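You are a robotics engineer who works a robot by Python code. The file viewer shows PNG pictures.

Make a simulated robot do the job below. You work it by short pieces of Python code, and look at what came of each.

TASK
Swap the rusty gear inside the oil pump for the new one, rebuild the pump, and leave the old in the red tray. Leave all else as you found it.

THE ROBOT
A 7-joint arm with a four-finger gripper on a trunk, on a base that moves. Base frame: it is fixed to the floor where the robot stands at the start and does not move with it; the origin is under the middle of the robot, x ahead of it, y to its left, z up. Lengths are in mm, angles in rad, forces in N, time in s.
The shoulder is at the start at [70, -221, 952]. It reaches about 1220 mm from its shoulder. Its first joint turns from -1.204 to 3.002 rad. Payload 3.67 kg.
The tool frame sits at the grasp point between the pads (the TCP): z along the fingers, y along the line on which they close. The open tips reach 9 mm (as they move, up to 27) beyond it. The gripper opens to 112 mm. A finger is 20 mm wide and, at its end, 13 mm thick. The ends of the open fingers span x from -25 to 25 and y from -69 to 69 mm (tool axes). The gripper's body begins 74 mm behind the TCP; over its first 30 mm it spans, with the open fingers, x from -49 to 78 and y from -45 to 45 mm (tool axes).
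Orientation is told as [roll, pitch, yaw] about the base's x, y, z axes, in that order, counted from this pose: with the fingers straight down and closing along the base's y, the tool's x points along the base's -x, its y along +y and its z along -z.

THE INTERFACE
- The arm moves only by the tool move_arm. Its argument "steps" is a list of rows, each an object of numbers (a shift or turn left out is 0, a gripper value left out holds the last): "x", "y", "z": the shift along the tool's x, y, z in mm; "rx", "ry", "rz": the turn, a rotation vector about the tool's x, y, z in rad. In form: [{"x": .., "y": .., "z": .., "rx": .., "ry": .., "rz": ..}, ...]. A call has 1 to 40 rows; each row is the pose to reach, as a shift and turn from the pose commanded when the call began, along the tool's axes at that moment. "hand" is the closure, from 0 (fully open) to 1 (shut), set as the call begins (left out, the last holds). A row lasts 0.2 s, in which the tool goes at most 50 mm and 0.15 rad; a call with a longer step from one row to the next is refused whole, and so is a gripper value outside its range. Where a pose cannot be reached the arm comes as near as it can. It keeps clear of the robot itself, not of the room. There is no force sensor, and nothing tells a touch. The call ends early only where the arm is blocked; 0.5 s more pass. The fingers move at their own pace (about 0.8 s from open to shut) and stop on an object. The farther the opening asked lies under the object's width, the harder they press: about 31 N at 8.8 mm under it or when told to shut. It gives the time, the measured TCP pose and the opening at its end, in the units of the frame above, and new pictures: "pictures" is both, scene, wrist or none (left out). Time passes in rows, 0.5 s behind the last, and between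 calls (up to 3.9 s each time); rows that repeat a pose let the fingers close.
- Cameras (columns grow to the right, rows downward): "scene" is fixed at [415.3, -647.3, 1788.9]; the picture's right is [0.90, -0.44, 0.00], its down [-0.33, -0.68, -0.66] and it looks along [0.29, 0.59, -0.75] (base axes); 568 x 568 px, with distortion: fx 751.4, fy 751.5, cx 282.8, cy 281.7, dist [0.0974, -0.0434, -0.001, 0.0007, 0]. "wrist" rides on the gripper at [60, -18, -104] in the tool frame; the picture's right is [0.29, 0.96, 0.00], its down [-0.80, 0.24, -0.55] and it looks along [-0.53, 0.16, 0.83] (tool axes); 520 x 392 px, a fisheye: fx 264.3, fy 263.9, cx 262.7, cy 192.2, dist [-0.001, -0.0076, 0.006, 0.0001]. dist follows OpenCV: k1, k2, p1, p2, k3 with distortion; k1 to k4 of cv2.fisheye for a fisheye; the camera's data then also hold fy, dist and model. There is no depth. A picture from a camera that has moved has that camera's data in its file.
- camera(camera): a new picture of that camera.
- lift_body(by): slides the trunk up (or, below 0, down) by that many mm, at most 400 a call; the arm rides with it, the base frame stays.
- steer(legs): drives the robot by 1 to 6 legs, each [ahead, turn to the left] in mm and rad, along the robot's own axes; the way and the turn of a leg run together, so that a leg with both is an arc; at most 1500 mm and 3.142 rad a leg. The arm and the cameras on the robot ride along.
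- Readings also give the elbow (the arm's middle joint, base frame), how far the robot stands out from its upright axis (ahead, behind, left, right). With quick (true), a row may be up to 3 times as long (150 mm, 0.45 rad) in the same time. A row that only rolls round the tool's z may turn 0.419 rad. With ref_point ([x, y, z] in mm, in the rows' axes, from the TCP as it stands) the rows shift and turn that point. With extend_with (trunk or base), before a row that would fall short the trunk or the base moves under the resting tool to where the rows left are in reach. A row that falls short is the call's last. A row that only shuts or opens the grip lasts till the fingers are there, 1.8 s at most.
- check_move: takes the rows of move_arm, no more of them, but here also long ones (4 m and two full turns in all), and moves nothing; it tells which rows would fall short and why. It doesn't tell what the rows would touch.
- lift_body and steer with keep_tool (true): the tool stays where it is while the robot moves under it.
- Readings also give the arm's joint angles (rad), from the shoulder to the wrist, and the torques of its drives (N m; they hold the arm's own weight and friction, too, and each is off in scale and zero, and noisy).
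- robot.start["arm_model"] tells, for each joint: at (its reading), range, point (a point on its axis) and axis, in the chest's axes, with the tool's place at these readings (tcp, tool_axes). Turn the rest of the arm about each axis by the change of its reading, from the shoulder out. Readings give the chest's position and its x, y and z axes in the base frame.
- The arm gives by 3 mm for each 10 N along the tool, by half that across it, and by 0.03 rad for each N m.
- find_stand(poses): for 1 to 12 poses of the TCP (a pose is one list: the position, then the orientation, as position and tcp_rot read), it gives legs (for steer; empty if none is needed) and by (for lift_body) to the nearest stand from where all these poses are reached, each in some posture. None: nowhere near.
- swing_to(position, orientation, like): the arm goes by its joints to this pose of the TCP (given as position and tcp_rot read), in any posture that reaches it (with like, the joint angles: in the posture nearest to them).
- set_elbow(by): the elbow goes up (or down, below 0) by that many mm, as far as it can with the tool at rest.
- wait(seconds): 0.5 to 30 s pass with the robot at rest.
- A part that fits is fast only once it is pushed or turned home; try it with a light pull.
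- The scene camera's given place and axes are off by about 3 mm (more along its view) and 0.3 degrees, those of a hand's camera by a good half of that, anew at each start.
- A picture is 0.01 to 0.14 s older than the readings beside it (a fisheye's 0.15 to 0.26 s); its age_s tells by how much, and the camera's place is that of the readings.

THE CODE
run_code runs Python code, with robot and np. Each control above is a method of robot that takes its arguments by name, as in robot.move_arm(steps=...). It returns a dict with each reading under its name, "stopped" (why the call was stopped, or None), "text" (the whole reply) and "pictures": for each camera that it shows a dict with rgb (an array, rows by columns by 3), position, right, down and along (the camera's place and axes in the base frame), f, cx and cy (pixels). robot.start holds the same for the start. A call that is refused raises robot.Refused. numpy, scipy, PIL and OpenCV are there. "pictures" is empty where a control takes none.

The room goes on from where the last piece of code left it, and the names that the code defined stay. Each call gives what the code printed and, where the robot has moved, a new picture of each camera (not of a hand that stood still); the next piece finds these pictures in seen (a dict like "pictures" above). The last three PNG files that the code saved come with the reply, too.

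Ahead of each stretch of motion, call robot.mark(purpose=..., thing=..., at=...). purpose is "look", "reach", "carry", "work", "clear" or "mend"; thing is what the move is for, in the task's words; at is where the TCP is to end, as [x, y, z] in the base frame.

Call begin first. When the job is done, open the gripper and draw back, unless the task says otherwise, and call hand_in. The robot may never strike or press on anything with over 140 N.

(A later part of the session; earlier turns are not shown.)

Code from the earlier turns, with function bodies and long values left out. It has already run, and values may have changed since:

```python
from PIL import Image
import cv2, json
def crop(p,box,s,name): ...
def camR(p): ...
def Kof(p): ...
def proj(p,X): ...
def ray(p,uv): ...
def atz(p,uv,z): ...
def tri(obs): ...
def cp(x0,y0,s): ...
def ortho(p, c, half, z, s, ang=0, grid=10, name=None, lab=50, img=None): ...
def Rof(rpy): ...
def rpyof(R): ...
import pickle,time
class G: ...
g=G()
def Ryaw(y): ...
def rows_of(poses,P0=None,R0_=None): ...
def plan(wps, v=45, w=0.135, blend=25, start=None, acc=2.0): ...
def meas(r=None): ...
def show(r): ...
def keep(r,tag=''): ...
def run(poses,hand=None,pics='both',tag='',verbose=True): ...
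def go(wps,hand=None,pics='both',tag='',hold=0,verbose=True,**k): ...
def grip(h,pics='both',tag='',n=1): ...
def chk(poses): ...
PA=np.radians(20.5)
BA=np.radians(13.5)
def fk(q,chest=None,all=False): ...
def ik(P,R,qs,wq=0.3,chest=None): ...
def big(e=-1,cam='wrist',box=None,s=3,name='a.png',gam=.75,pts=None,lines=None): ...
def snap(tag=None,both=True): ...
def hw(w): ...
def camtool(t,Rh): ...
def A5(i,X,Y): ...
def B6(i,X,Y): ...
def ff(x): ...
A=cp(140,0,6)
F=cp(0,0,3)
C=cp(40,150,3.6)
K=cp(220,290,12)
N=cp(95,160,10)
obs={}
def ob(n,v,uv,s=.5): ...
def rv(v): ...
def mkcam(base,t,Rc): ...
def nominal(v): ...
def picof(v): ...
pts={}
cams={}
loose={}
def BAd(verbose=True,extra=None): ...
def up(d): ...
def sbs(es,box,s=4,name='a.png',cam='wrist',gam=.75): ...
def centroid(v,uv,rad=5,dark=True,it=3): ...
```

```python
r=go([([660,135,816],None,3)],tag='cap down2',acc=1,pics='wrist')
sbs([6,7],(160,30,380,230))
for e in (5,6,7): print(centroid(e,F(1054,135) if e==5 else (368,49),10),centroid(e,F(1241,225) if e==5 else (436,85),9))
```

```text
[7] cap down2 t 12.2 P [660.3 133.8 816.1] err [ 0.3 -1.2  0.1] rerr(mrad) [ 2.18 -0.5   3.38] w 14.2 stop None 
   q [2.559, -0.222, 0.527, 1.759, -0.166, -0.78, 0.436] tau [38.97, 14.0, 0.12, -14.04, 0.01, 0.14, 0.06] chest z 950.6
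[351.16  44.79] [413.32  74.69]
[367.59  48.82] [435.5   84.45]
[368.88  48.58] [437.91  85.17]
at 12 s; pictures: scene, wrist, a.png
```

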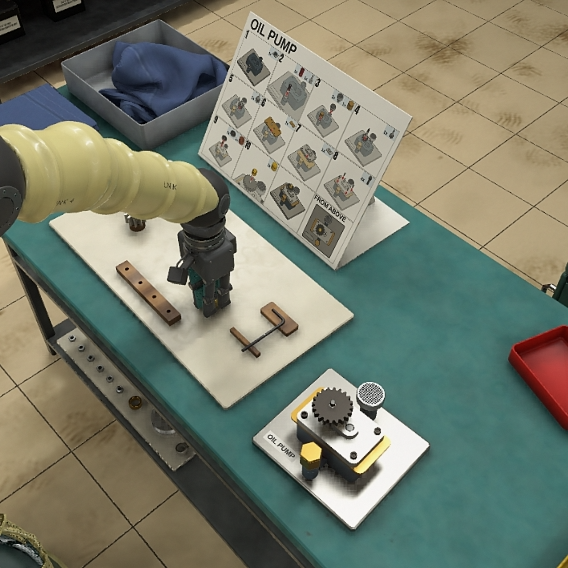

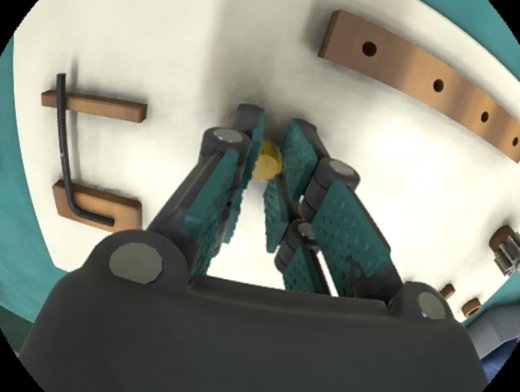

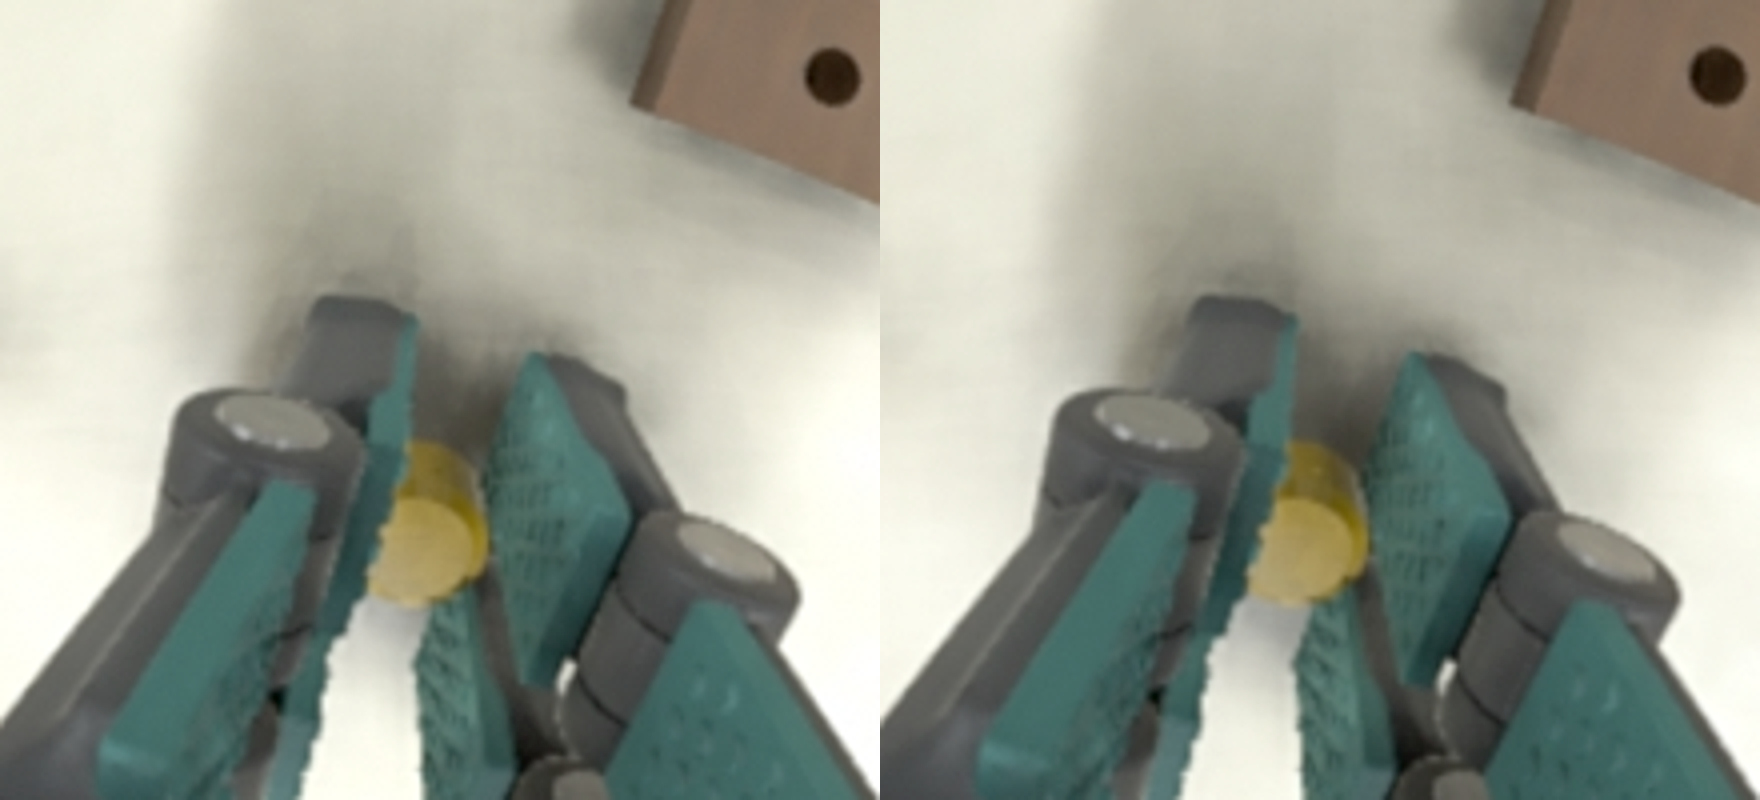

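```python
capP=g.P.copy()
def cam(v):
    if v in cams: c=dict(cams[v]); c['rgb']=picof(v)['rgb']; return c
    P,R=nominal(v); R=g.dR@R; return mkcam(picof(v),P+R@g.the,R@g.Rhe)
def scam(e=-1): c=dict(cams['s']); c['rgb']=g.log[e]['pics']['scene']['rgb']; return c
a=ortho(cam(1),(719.2,-176.4),40,880,10,grid=10,lab=10); b=ortho(scam(5),(719.2,-176.4),40,880,10,grid=10,lab=10)
Image.fromarray(np.hstack([a,b])).save('a.png')
```

```text
at 12 s; pictures: a.png
```

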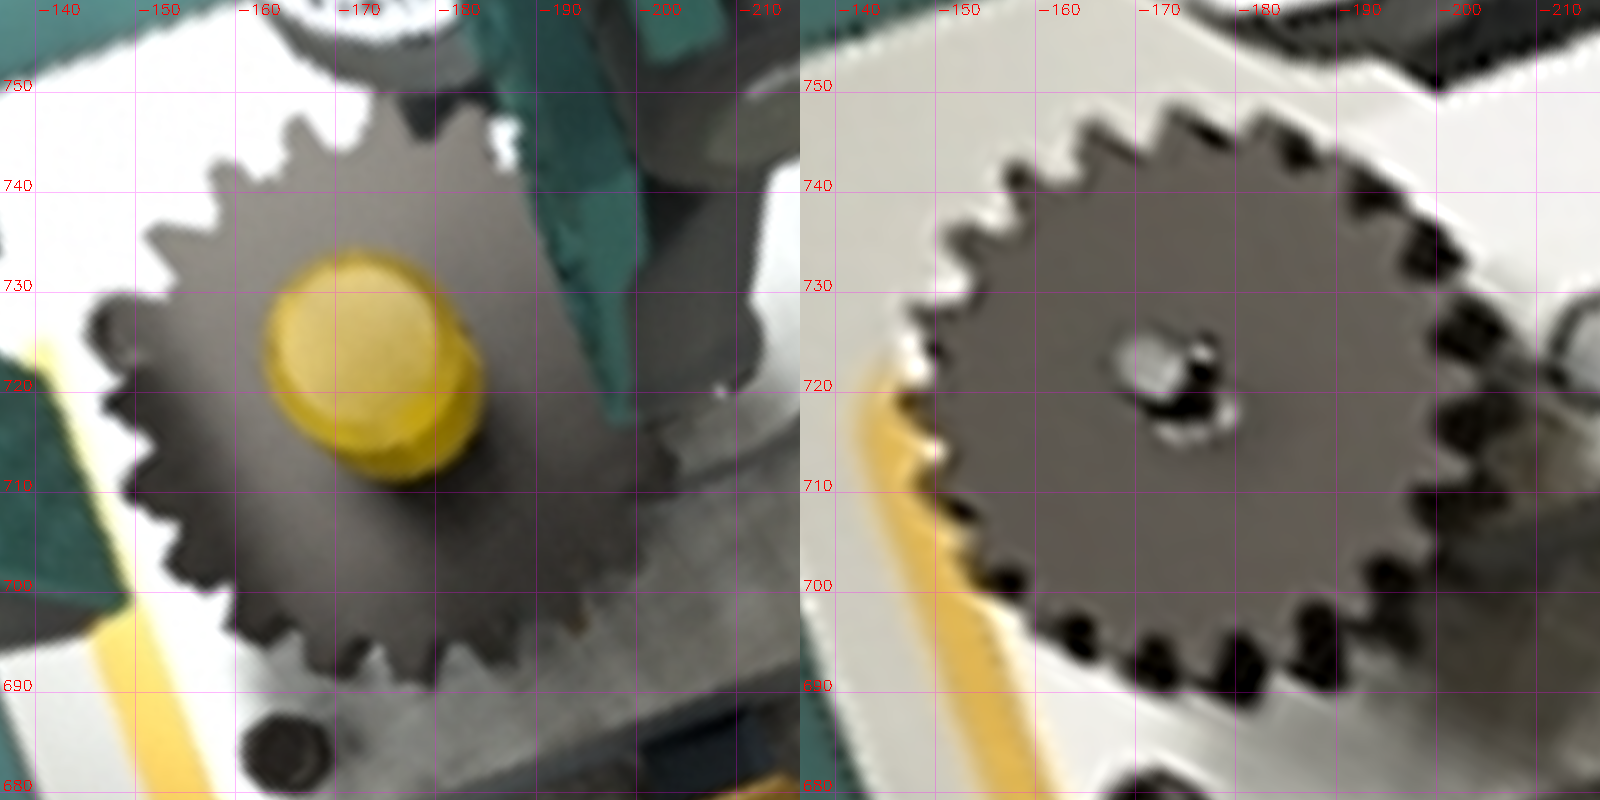

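```python
def release(w,dz,v=25,pics=None,tag='release',wait=1,d=None):
    p=[(g.P.copy(),g.R)]*wait+plan([(g.P+([0,0,dz] if d is None else d),None,v)],acc=1.5); return run(p,hw(w),pics,tag)
SH=np.array([719.2,-176.4])
robot.mark(purpose='clear',thing='yellow cap of the oil pump',at=[660,135,850])
release(30,34,pics='wrist',tag='cap left')
robot.mark(purpose='reach',thing='sprocket of the oil pump',at=[*SH,898.5])
r=go([([668,90,905],None),([*SH,950],Ryaw(PA)),([*SH,916],Ryaw(PA),20)],hand=hw(76),tag='over sprocket',blend=30)
snap(); big(box=(130,20,410,260),s=5); big(8,name='b.png',s=2);
```

```text
[8] cap left t 13.7 P [661.1 134.3 849.8] err [ 1.1 -0.7 -0.2] rerr(mrad) [ 2.18 -0.5   3.38] w 29.6 stop None 
   q [2.595, -0.206, 0.539, 1.745, -0.157, -0.833, 0.429] tau [39.38, 14.87, 0.74, -14.43, 0.16, 0.08, 0.16] chest z 950.6
[9] over sprocket t 16.7 P [ 720.4 -179.9  915.2] err [ 1.2 -3.5 -0.8] rerr(mrad) [3.75 1.4  1.21] w 76.1 stop None 
   q [2.662, 0.223, 0.286, 1.805, -0.396, -0.955, 0.038] tau [40.12, -5.76, 4.17, -15.2, -0.03, -0.01, 0.22] chest z 950.7
at 17 s; pictures: scene, wrist, a.png, b.png
```

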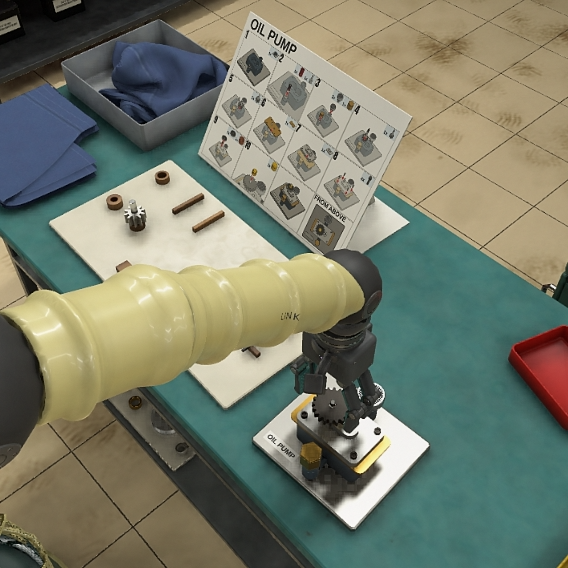

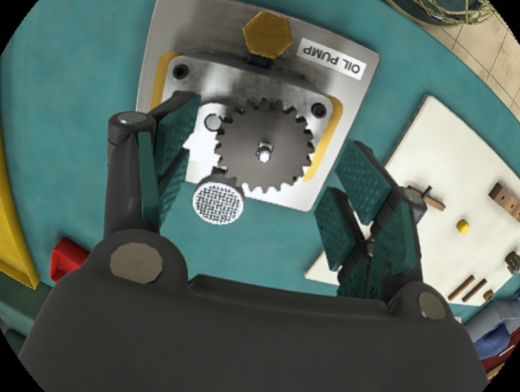

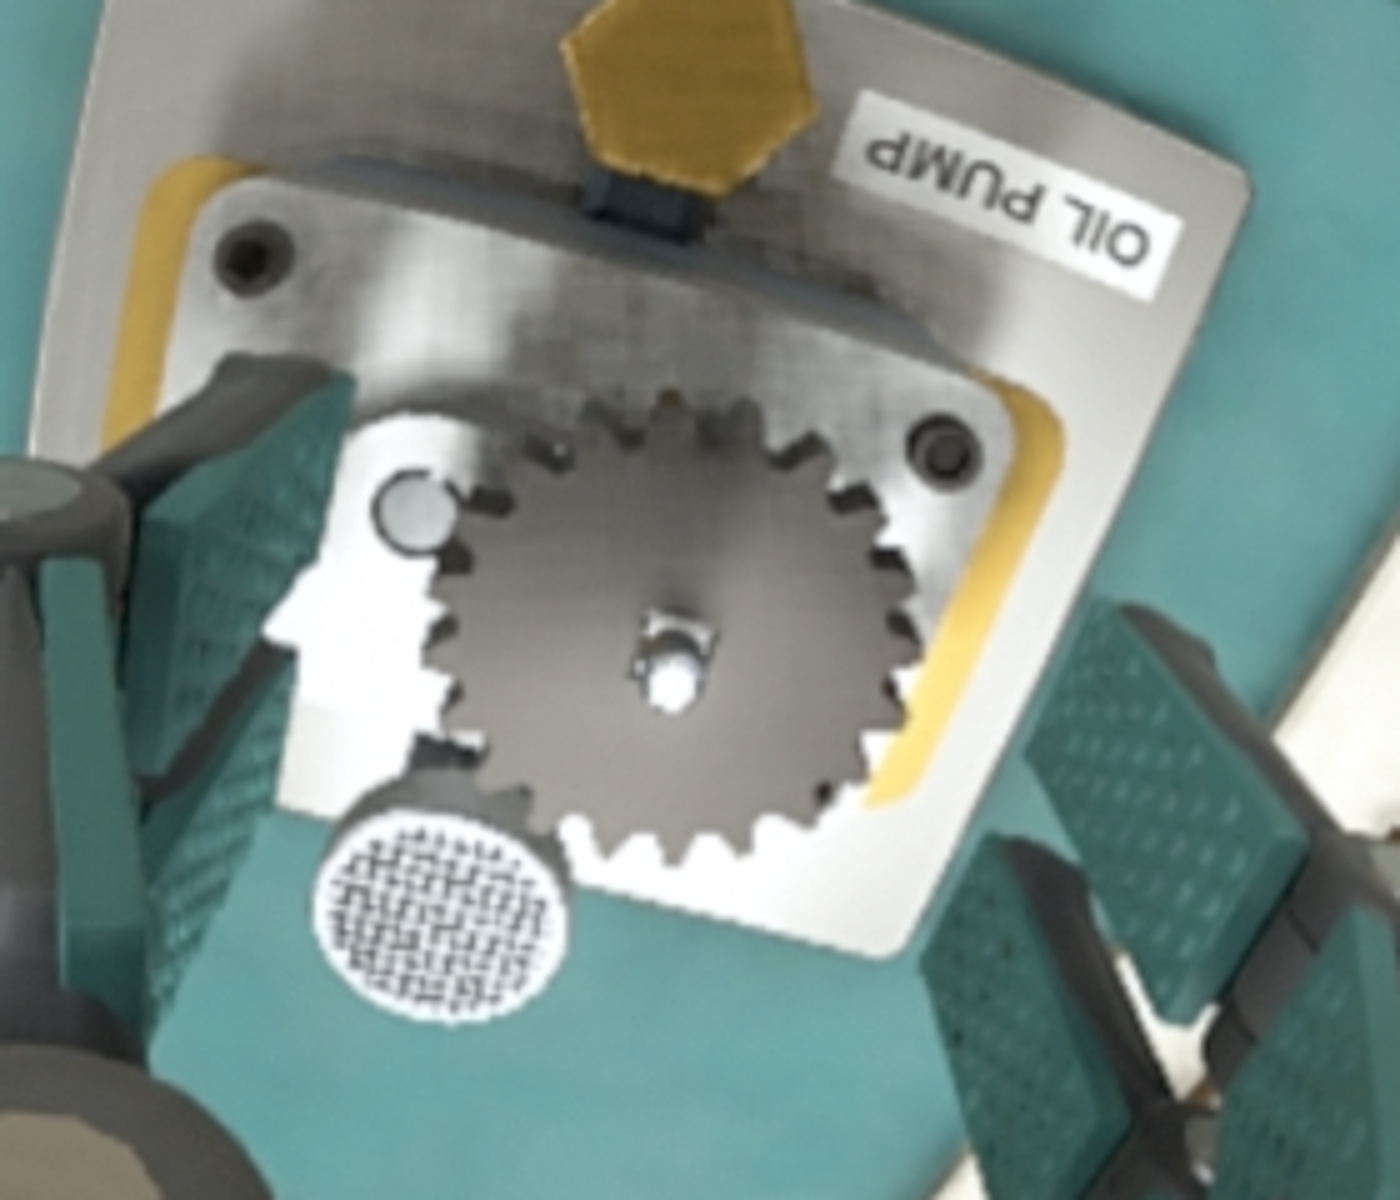

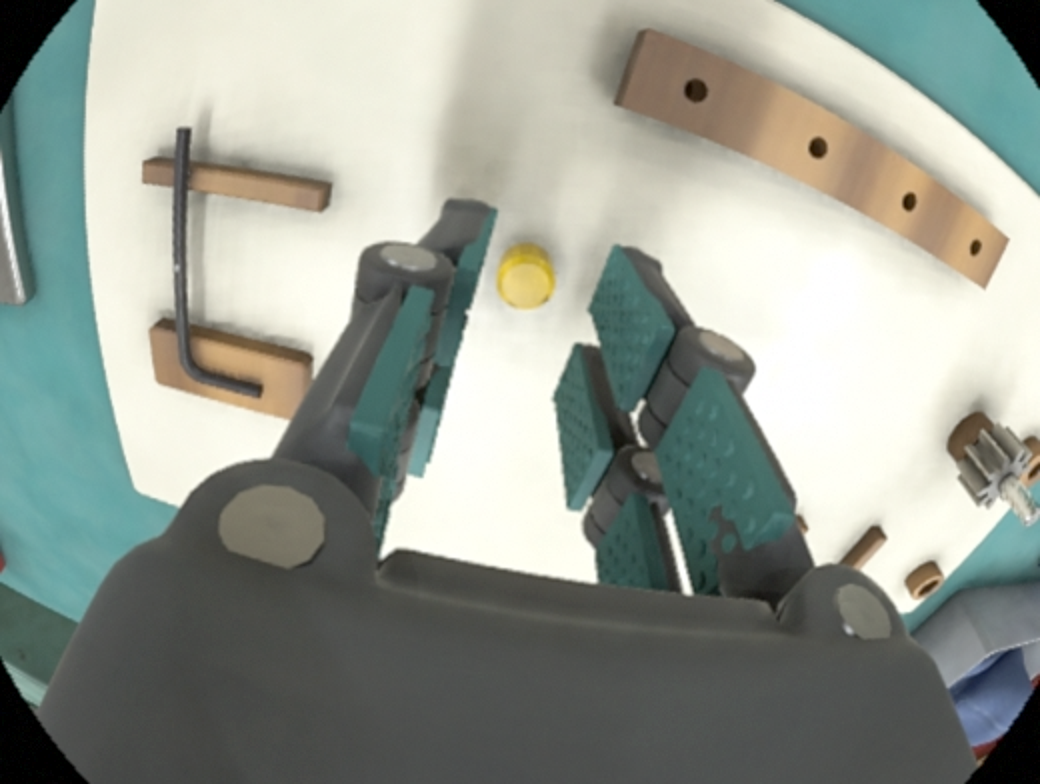

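```python
def patch(c,X,half,s,ang=0):
    return ortho(c,X[:2],half,X[2],s,ang=ang,grid=0).astype(np.float32)
def gmag(a):
    a=np.log(a+25); a=cv2.GaussianBlur(a,(0,0),1.2)
    return np.sqrt((cv2.Sobel(a,cv2.CV_32F,1,0)**2+cv2.Sobel(a,cv2.CV_32F,0,1)**2).sum(2))
def match(cref,ccur,X,half=6,srch=5,s=4,X2=None):
    X=np.array(X,float); X2=X if X2 is None else X2
    a=gmag(patch(cref,X,half+1,s))[s:-s,s:-s]; b=gmag(patch(ccur,X2,half+srch+1,s))[s:-s,s:-s]
    m=cv2.matchTemplate(b,a,cv2.TM_CCOEFF_NORMED); i,j=np.unravel_index(m.argmax(),m.shape)
    if i in(0,m.shape[0]-1) or j in(0,m.shape[1]-1): return None,0
    di=.5*(m[i-1,j]-m[i+1,j])/(m[i-1,j]-2*m[i,j]+m[i+1,j]); dj=.5*(m[i,j-1]-m[i,j+1])/(m[i,j-1]-2*m[i,j]+m[i,j+1])
    Y=X2+[-(i+di-srch*s)/s,-(j+dj-srch*s)/s,0]
    return proj(ccur,Y),float(m[i,j])
LM={}
def addlm(n,v,X=None,half=6): LM[n]=(v,np.array(pts[n] if X is None else X,float),half)
for n in('h3','h4','h5','h6','h2','h1'): addlm(n,1,half=4)
for n in('lab1','lab2'): addlm(n,1,half=5)
addlm('plNL',1,half=7); addlm('str',0,half=15)
for k,uv in enumerate([(1250,355),(1130,300),(1000,252)]):
    X=atz(cam(1),A(*uv),794.6); pts['txt%d'%k]=X; ob('txt%d'%k,1,A(*uv),.25); addlm('txt%d'%k,1,half=6)
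for n in('hole1','hole2','hole3','hole4'): addlm(n,5,half=6)
addlm('keyend',5,half=5);addlm('keyshort',5,half=5)
def track(v,names=None,thr=.7,add=True,srch=5):
    c=cam(v); out={}
    for n in names or LM:
        rvw,X,half=LM[n]
        if rvw==v: continue
        X=atz(cam(rvw),[o[1] for o in obs[n] if o[0]==rvw][0],pts[n][2]); u=proj(c,X)
        if not(8<u[0]<512 and 8<u[1]<384) or np.hypot(u[0]-262,u[1]-192)>290: continue
        uv,sc_=match(cam(rvw),c,X,half,srch)
        if sc_>thr:
            out[n]=(uv,sc_)
            if add: obs[n]=[o for o in obs[n] if o[0]!=v]; ob(n,v,uv,.35)
    return out
for v in (0,2,3,6,7,8,9):
    o=track(v); print(v,{n:(tuple(np.round(uv-proj(cam(v),pts[n]),1)),round(s_,2)) for n,(uv,s_) in o.items()})
t0=time.time(); BAd(); print(time.time()-t0)
```

```text
0 {'h4': ((np.float64(0.3), np.float64(0.5)), 0.83), 'lab1': ((np.float64(0.3), np.float64(0.2)), 0.95), 'lab2': ((np.float64(0.0), np.float64(0.7)), 0.84), 'plNL': ((np.float64(0.0), np.float64(0.6)), 0.93), 'txt0': ((np.float64(-0.0), np.float64(0.3)), 0.87), 'txt1': ((np.float64(0.0), np.float64(0.2)), 0.84), 'keyend': ((np.float64(0.0), np.float64(-0.4)), 0.71)}
2 {'h4': ((np.float64(-1.1), np.float64(-0.2)), 0.8), 'h5': ((np.float64(-0.5), np.float64(-0.0)), 0.8), 'h6': ((np.float64(-1.3), np.float64(1.1)), 0.88), 'h2': ((np.float64(-2.3), np.float64(-1.1)), 0.84), 'lab1': ((np.float64(-1.2), np.float64(-0.5)), 0.98), 'lab2': ((np.float64(-1.5), np.float64(-0.4)), 0.97), 'plNL': ((np.float64(-1.2), np.float64(-0.6)), 0.97), 'txt0': ((np.float64(-1.2), np.float64(-0.3)), 0.94), 'txt1': ((np.float64(-1.2), np.float64(-0.3)), 0.96), 'txt2': ((np.float64(-1.1), np.float64(-0.1)), 0.97), 'keyend': ((np.float64(-0.6), np.float64(-1.2)), 0.71)}
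3 {'h4': ((np.float64(-0.0), np.float64(-0.1)), 0.83), 'h5': ((np.float64(-0.6), np.float64(-0.4)), 0.81), 'h6': ((np.float64(-0.9), np.float64(0.2)), 0.92), 'h2': ((np.float64(-1.1), np.float64(-1.3)), 0.88), 'h1': ((np.float64(-7.1), np.float64(-3.9)), 0.9), 'lab1': ((np.float64(0.0), np.float64(-0.1)), 0.99), 'lab2': ((np.float64(-0.2), np.float64(-0.2)), 0.98), 'plNL': ((np.float64(0.0), np.float64(-0.3)), 0.98), 'txt0': ((np.float64(-0.1), np.float64(-0.0)), 0.94), 'txt1': ((np.float64(-0.1), np.float64(-0.0)), 0.96), 'txt2': ((np.float64(-0.2), np.float64(-0.0)), 0.93), 'keyend': ((np.float64(0.4), np.float64(-0.2)), 0.7)}
6 {'hole1': ((np.float64(-0.2), np.float64(1.6)), 0.98), 'hole2': ((np.float64(-1.2), np.float64(1.2)), 0.98), 'hole3': ((np.float64(-1.7), np.float64(0.7)), 0.99), 'keyend': ((np.float64(1.9), np.float64(-1.1)), 0.92), 'keyshort': ((np.float64(1.0), np.float64(-0.4)), 0.93)}
7 {'hole1': ((np.float64(-0.6), np.float64(1.0)), 0.98), 'hole2': ((np.float64(-1.0), np.float64(1.0)), 0.98), 'hole3': ((np.float64(-1.1), np.float64(0.9)), 0.99), 'keyend': ((np.float64(0.4), np.float64(-1.1)), 0.88), 'keyshort': ((np.float64(-0.2), np.float64(-0.2)), 0.92)}
8 {'hole1': ((np.float64(0.6), np.float64(0.7)), 0.98), 'hole2': ((np.float64(1.1), np.float64(1.3)), 0.99), 'hole3': ((np.float64(1.3), np.float64(1.7)), 0.99), 'hole4': ((np.float64(1.3), np.float64(1.8)), 0.97), 'keyend': ((np.float64(-3.0), np.float64(-0.2)), 0.98), 'keyshort': ((np.float64(-2.4), np.float64(1.9)), 0.98)}
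9 {'h4': ((np.float64(-0.5), np.float64(0.6)), 0.81), 'h5': ((np.float64(-0.4), np.float64(0.4)), 0.85), 'h6': ((np.float64(-0.6), np.float64(0.7)), 0.9), 'h2': ((np.float64(-0.2), np.float64(-1.2)), 0.74), 'h1': ((np.float64(-3.5), np.float64(-6.3)), 0.86), 'lab1': ((np.float64(-0.4), np.float64(0.7)), 0.99), 'lab2': ((np.float64(-0.7), np.float64(0.6)), 0.98), 'plNL': ((np.float64(-0.2), np.float64(0.4)), 0.96), 'txt0': ((np.float64(-0.4), np.float64(0.7)), 0.94), 'txt1': ((np.float64(-0.4), np.float64(0.5)), 0.96), 'txt2': ((np.float64(-0.4), np.float64(0.5)), 0.96)}
he [  58.31  -18.27 -104.2    -0.21    2.3    -1.84    5.43   22.12   23.19   24.84    5.24    0.61    0.85    0.56] 
 sd [0.81 0.42 1.64 2.25 2.73 1.38 2.23 2.41 2.43 0.33 0.11 0.76 0.4  0.31] 
scene [-1.71 -3.4   1.22 -0.5   2.41  0.79] dR [-4.64 -1.46  1.87]
1 [-0.09 -0.39 -0.19 -3.37 -2.21 -1.07]
0 [-0.09 -0.76  0.3  -1.56 -0.08 -1.06]
3 [ 0.11  0.54 -0.74 -3.2  -2.46 -1.74]
9 [-0.04  0.11 -0.74  0.81  1.81  3.44]
2 [-0.16  0.26  0.69  1.04  0.66 -2.42]
st [ 0.09  0.15  0.16  2.79 -0.21 -0.62]
5 [0.41 0.11 0.35 0.61 0.73 0.76]
6 [ 0.01 -0.51  1.06 -0.13  1.02  1.22]
7 [-0.05  0.04  0.33 -0.48  0.08  1.55]
8 [-0.13  0.44 -2.51  0.67 -0.36  1.25]
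h1 [ 657.45 -227.96  857.36] sd [0.81 0.62 2.18] 1:4.5 0:0.9 s:0.8 3:2.7 9:2.7
h2 [ 652.   -211.79  854.88] sd [0.79 0.59 2.11] 1:0.9 0:0.2 s:0.2 2:0.4 3:0.1 9:0.5
h3 [ 661.74 -198.71  852.94] sd [0.79 0.65 2.23] 1:0.2 0:0.3 s:0.3 3:0.6
h4 [ 677.35 -200.59  851.76] sd [0.78 0.61 2.15] 1:0.2 s:0.4 0:0.2 2:0.2 3:0.4 9:0.4
h5 [ 683.14 -215.81  849.9 ] sd [0.8  0.6  2.19] 1:0.5 0:0.3 s:0.4 2:0.4 3:0.2 9:0.4
h6 [ 673.76 -227.75  849.91] sd [0.8  0.6  2.16] 1:0.4 0:1.1 s:0.2 2:0.4 3:0.2 9:0.2
lab1 [ 629.55 -134.04  794.54] sd [0.88 0.88 2.49] 1:0.2 s:0.4 0:0.3 2:0.1 3:0.1 9:0.2
lab2 [ 644.62 -128.46  795.17] sd [0.86 0.98 2.66] 1:0.0 s:0.8 0:0.4 2:0.1 3:0.1 9:0.1
bNR [ 717.12 -244.07  853.73] sd [0.86 0.64 2.04] 1:0.4 0:0.1 s:0.3 st:0.0 3:0.4
bNL [ 685.14 -157.9   853.58] sd [0.8  0.83 2.31] 1:0.2 0:0.3 s:0.1 st:0.3 3:0.1
bFR [ 766.03 -225.86  853.81] sd [1.16 0.91 2.42] 0:0.1 s:0.2 st:0.1
cap [ 719.56 -176.53  895.79] sd [1.   0.86 2.63] 1:0.1 s:0.3 st:0.4
idler [ 730.66 -207.99  861.22] sd [1.04 0.99 2.49] 0:0.1 s:0.3 st:0.2
plNL [ 614.37 -129.41  792.87] sd [0.89 0.82 2.24] 1:0.2 s:0.3 st:0.5 0:0.4 2:0.1 3:0.0 9:0.1
str [ 789.68 -167.96  850.14] sd [1.44 1.38 2.77] 0:0.5 s:0.3 st:0.7
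matNR [600.14 -62.37 790.28] sd [0.94 1.34 2.68] 1:0.4 0:1.0 s:1.4 3:0.7
keyend [663.31  15.23 804.74] sd [0.79 0.66 1.74] 1:1.1 s:0.6 5:0.1 0:0.2 2:0.1 3:0.1 6:0.2 7:0.1 8:0.1
hole1 [585.31 143.8  805.73] sd [0.79 0.66 2.02] 1:0.2 0:0.3 5:0.0 s:0.2 6:0.1 7:0.1 8:0.1
hole2 [574.52 184.53 805.25] sd [0.83 0.94 2.12] 1:0.8 0:0.5 5:0.1 s:0.1 6:0.1 7:0.1 8:0.0
hole3 [563.91 225.   805.22] sd [0.89 1.33 2.22] 5:0.0 s:0.1 6:0.1 7:0.0 8:0.1
hole4 [553.08 265.98 804.67] sd [0.93 1.64 2.29] 5:0.1 s:0.0 8:0.1
keyshort [743.91  70.83 804.39] sd [1.11 0.61 1.92] 5:0.1 s:0.3 6:0.1 7:0.1 8:0.2
matFR [866.55   8.86 793.69] sd [1.69 1.12 2.37] 5:0.4 s:0.7
blkA [578.06 124.21 803.31] sd [0.98 0.8  2.94] 5:0.3 s:1.4
blkC [537.74 280.1  804.42] sd [1.26 2.73 2.96] 5:0.1 s:0.2
blkD [559.85 285.24 805.16] sd [1.16 3.3  3.3 ] 5:0.0 s:0.0
ringB [694.97 477.48 801.23] sd [1.7  4.66 3.72] 5:0.1 s:0.1
txt0 [ 641.4  -139.21  794.68] sd [0.88 0.94 2.76] 1:0.1 0:0.1 2:0.0 3:0.1 9:0.1
txt1 [ 647.75 -158.83  794.42] sd [0.88 0.8  2.68] 1:0.1 0:0.0 2:0.0 3:0.1 9:0.1
txt2 [ 655.5  -179.1   798.87] sd [1.07 1.39 8.77] 1:0.0 2:0.1 3:0.0 9:0.1
10.393185138702393
at 17 s; pictures: none, as the robot has not moved
```

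```python
for n in('h1','h2','h6'): LM.pop(n)
obs['h1']=[o for o in obs['h1'] if o[0] in(0,1,'s')]; obs['h2']=[o for o in obs['h2'] if o[0] in(0,1,'s')]; obs['h6']=[o for o in obs['h6'] if o[0] in(0,1,'s')]
loose[8]=5; loose[6]=3; loose[2]=3; loose[3]=2; loose[7]=2
X=atz(cam(9),cp(130,20,5)(673,684),891); print(X, atz(cam(9),cp(130,20,5)(673,648),882))
SH=np.array([719.5,-176.4])
r=go([([*SH,898],None,10)],hand=hw(68),pics=None,tag='at sprocket')
r=grip(1,tag='sprocket gripped',pics='wrist')
robot.mark(purpose='carry',thing='sprocket of the oil pump',at=[650,215,820])
r=go([(up(6),None,3)],tag='pull sprocket',acc=1)
sbs([len(g.log)-2,len(g.log)-1],(160,30,380,230))
```

```text
[ 719.71 -175.54  891.  ] [ 719.5  -175.67  882.  ]
[10] at sprocket t 17.8 P [ 720.8 -178.1  900. ] err [ 1.3 -1.7  2. ] rerr(mrad) [5.62 2.1  1.21] w 68.1 stop None 
   q [2.644, 0.218, 0.281, 1.815, -0.401, -0.925, 0.042] tau [40.95, -4.95, 4.39, -15.27, 0.1, 0.2, 0.19] chest z 950.7
[11] sprocket gripped t 18.9 P [ 720.6 -178.3  899.8] err [ 1.1 -1.9  1.8] rerr(mrad) [6.55 2.46 2.21] w 54.4 stop None 
   q [2.644, 0.22, 0.281, 1.817, -0.4, -0.923, 0.042] tau [41.07, -5.0, 3.72, -13.67, 0.04, 0.11, 0.11] chest z 950.7
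[12] pull sprocket t 19.8 P [ 718.8 -178.7  903.3] err [-0.7 -2.3 -0.7] rerr(mrad) [3.4  2.34 1.21] w 54.4 stop None 
   q [2.651, 0.222, 0.281, 1.815, -0.398, -0.932, 0.04] tau [41.24, -4.93, 4.54, -15.32, 0.13, -0.11, 0.19] chest z 950.7
at 20 s; pictures: scene, wrist, a.png
```

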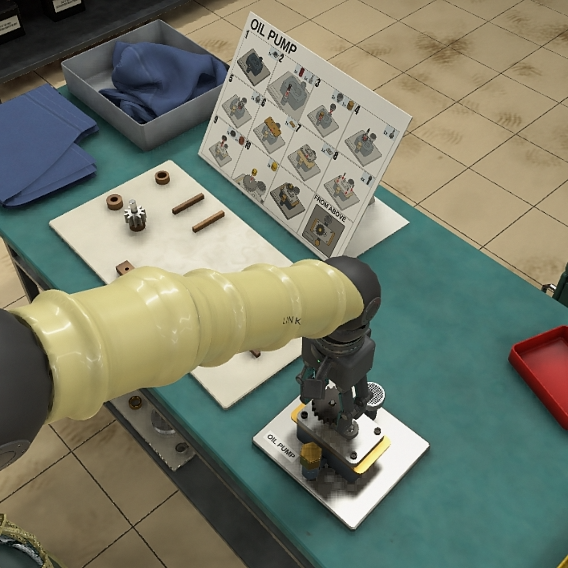

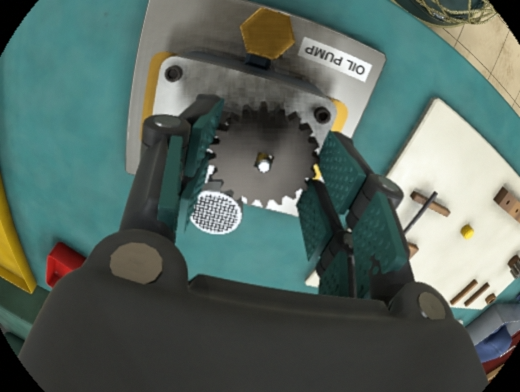

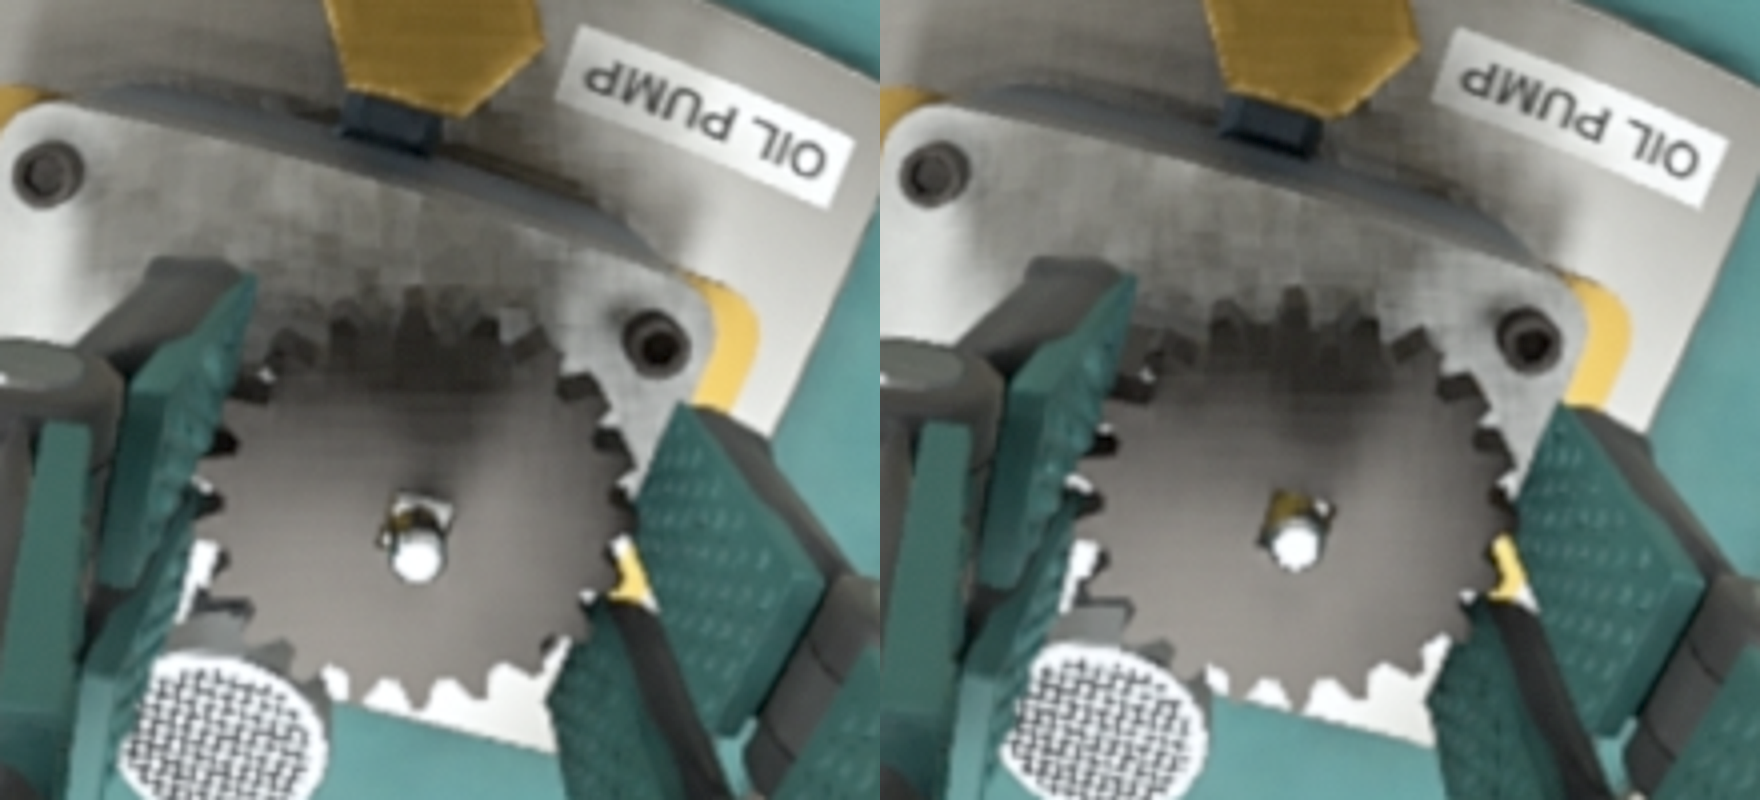

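```python
r=go([([*SH,935],None,14),([690,30,925],None),([655,260,880],None),([655,260,824],None,30),([655,260,814.5],None,5)],tag='sprocket down',blend=30,hold=1)
big(box=(130,20,410,260),s=4); big(cam='scene',box=(270,360,410,500),s=8,name='b.png');
```

```text
[13] sprocket down t 23.7 P [655.8 258.1 818.4] err [ 0.8 -1.9  3.9] rerr(mrad) [5.97 1.17 0.21] w 54.4 stop None 
   q [2.403, -0.243, 0.757, 1.562, -0.422, -0.918, 0.634] tau [35.93, 13.98, 3.48, -10.33, -0.06, -0.4, 0.08] chest z 951.0
at 24 s; pictures: scene, wrist, a.png, b.png
```

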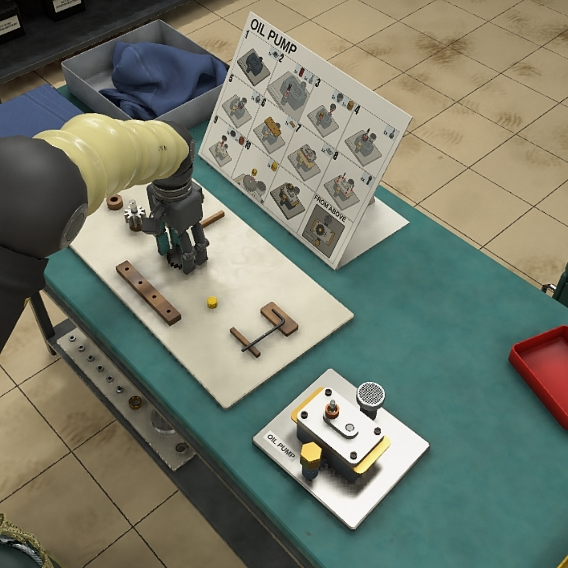

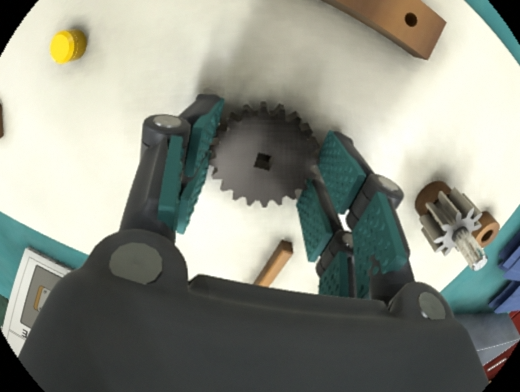

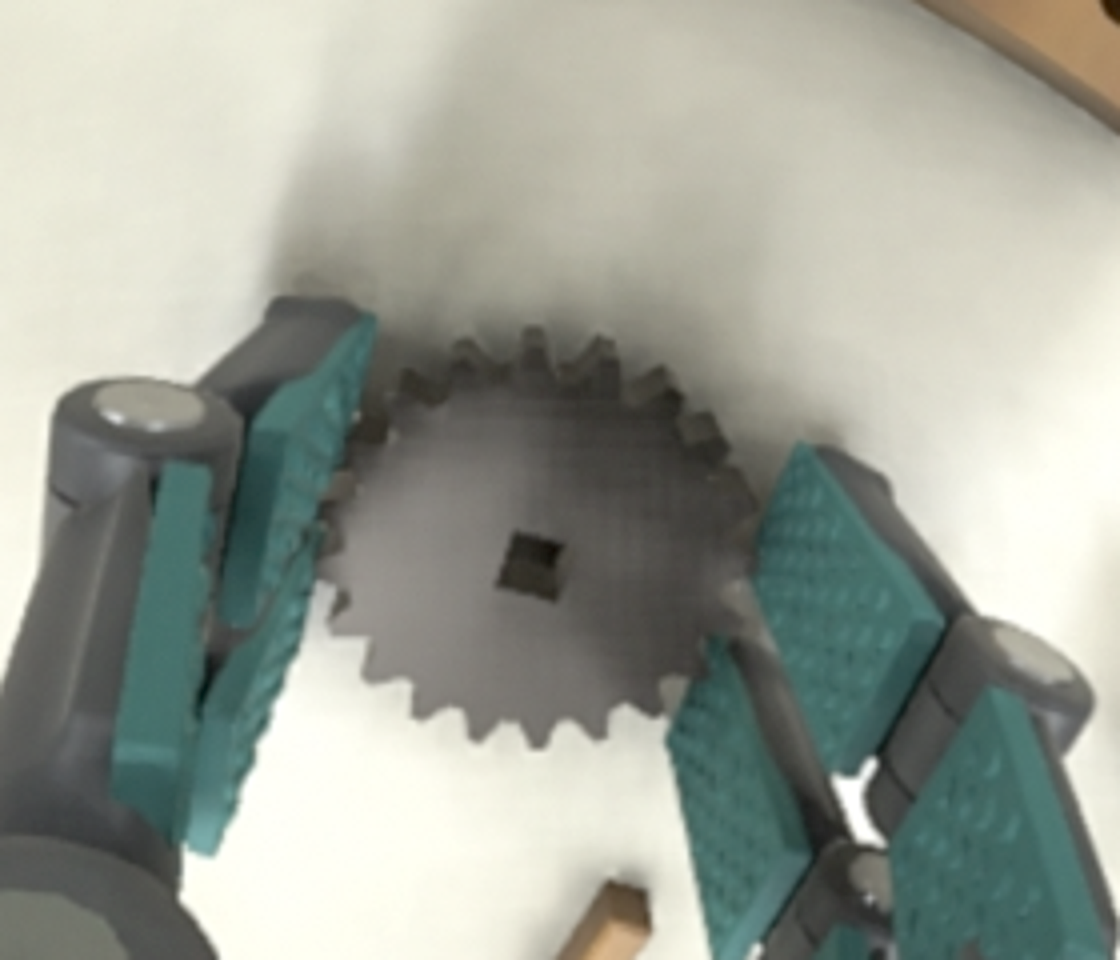

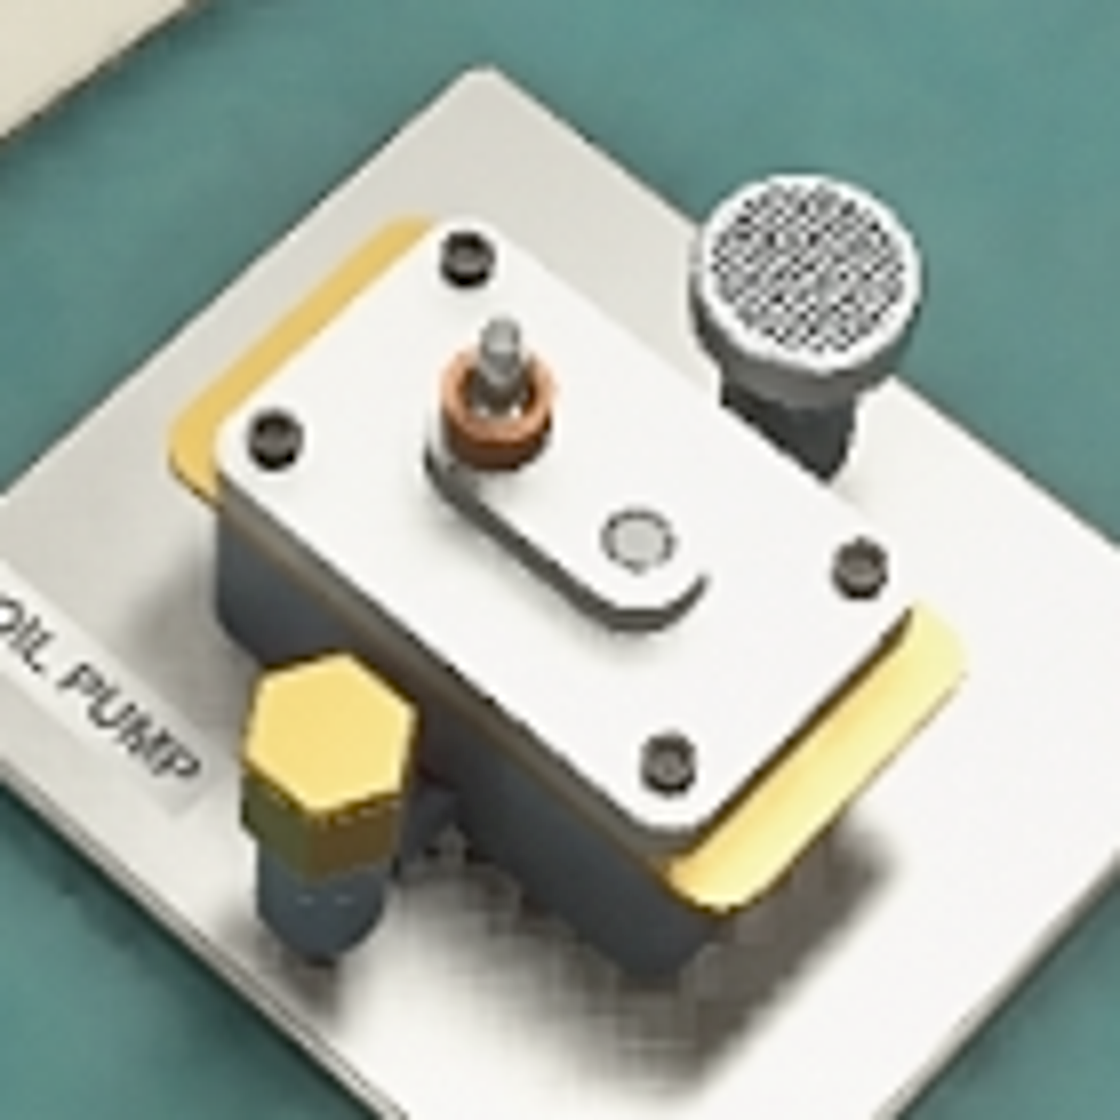

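```python
snap(); sprP=np.array([655,260,817.5])
print(atz(scam(),cp(270,360,8)(498,400),871.5), atz(scam(),cp(270,360,8)(503,335),891), atz(scam(),cp(270,360,8)(466,253),853.7))
robot.mark(purpose='clear',thing='sprocket of the oil pump',at=[655,260,850])
p=[(sprP,g.R)]*2+plan([([655,260,852],None,25)],start=(sprP,g.R),acc=1.5)
run(p,hw(68),None,'sprocket left'); snap()
robot.mark(purpose='reach',thing='spacer of the oil pump',at=[*SH,889])
r=go([([665,200,900],None),([*SH,955],Ryaw(PA)),([*SH,920],Ryaw(PA),20)],hand=hw(34),tag='over spacer',blend=30)
snap(); big(box=(130,20,410,260),s=5); big(14,name='b.png',s=3);
```

```text
[ 718.65 -178.48  871.5 ] [ 719.15 -177.49  891.  ] [ 734.06 -139.66  853.7 ]
[14] sprocket left t 25.2 P [656.3 258.4 853. ] err [ 1.3 -1.6  1. ] rerr(mrad) [-1.87 -0.7  -0.79] w 68.1 stop None 
   q [2.435, -0.227, 0.782, 1.546, -0.424, -0.976, 0.637] tau [42.91, 16.06, 4.19, -15.29, 0.07, 0.0, 0.11] chest z 953.0
[15] over spacer t 28.7 P [ 719.  -178.5  918.8] err [-0.5 -2.1 -1.2] rerr(mrad) [ 0.94  0.35 -1.79] w 33.9 stop None 
   q [2.592, 0.398, 0.475, 1.805, -0.656, -1.061, 0.251] tau [42.4, -9.41, 8.83, -13.62, 0.07, 0.08, 0.2] chest z 952.4
at 29 s; pictures: scene, wrist, a.png, b.png
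```

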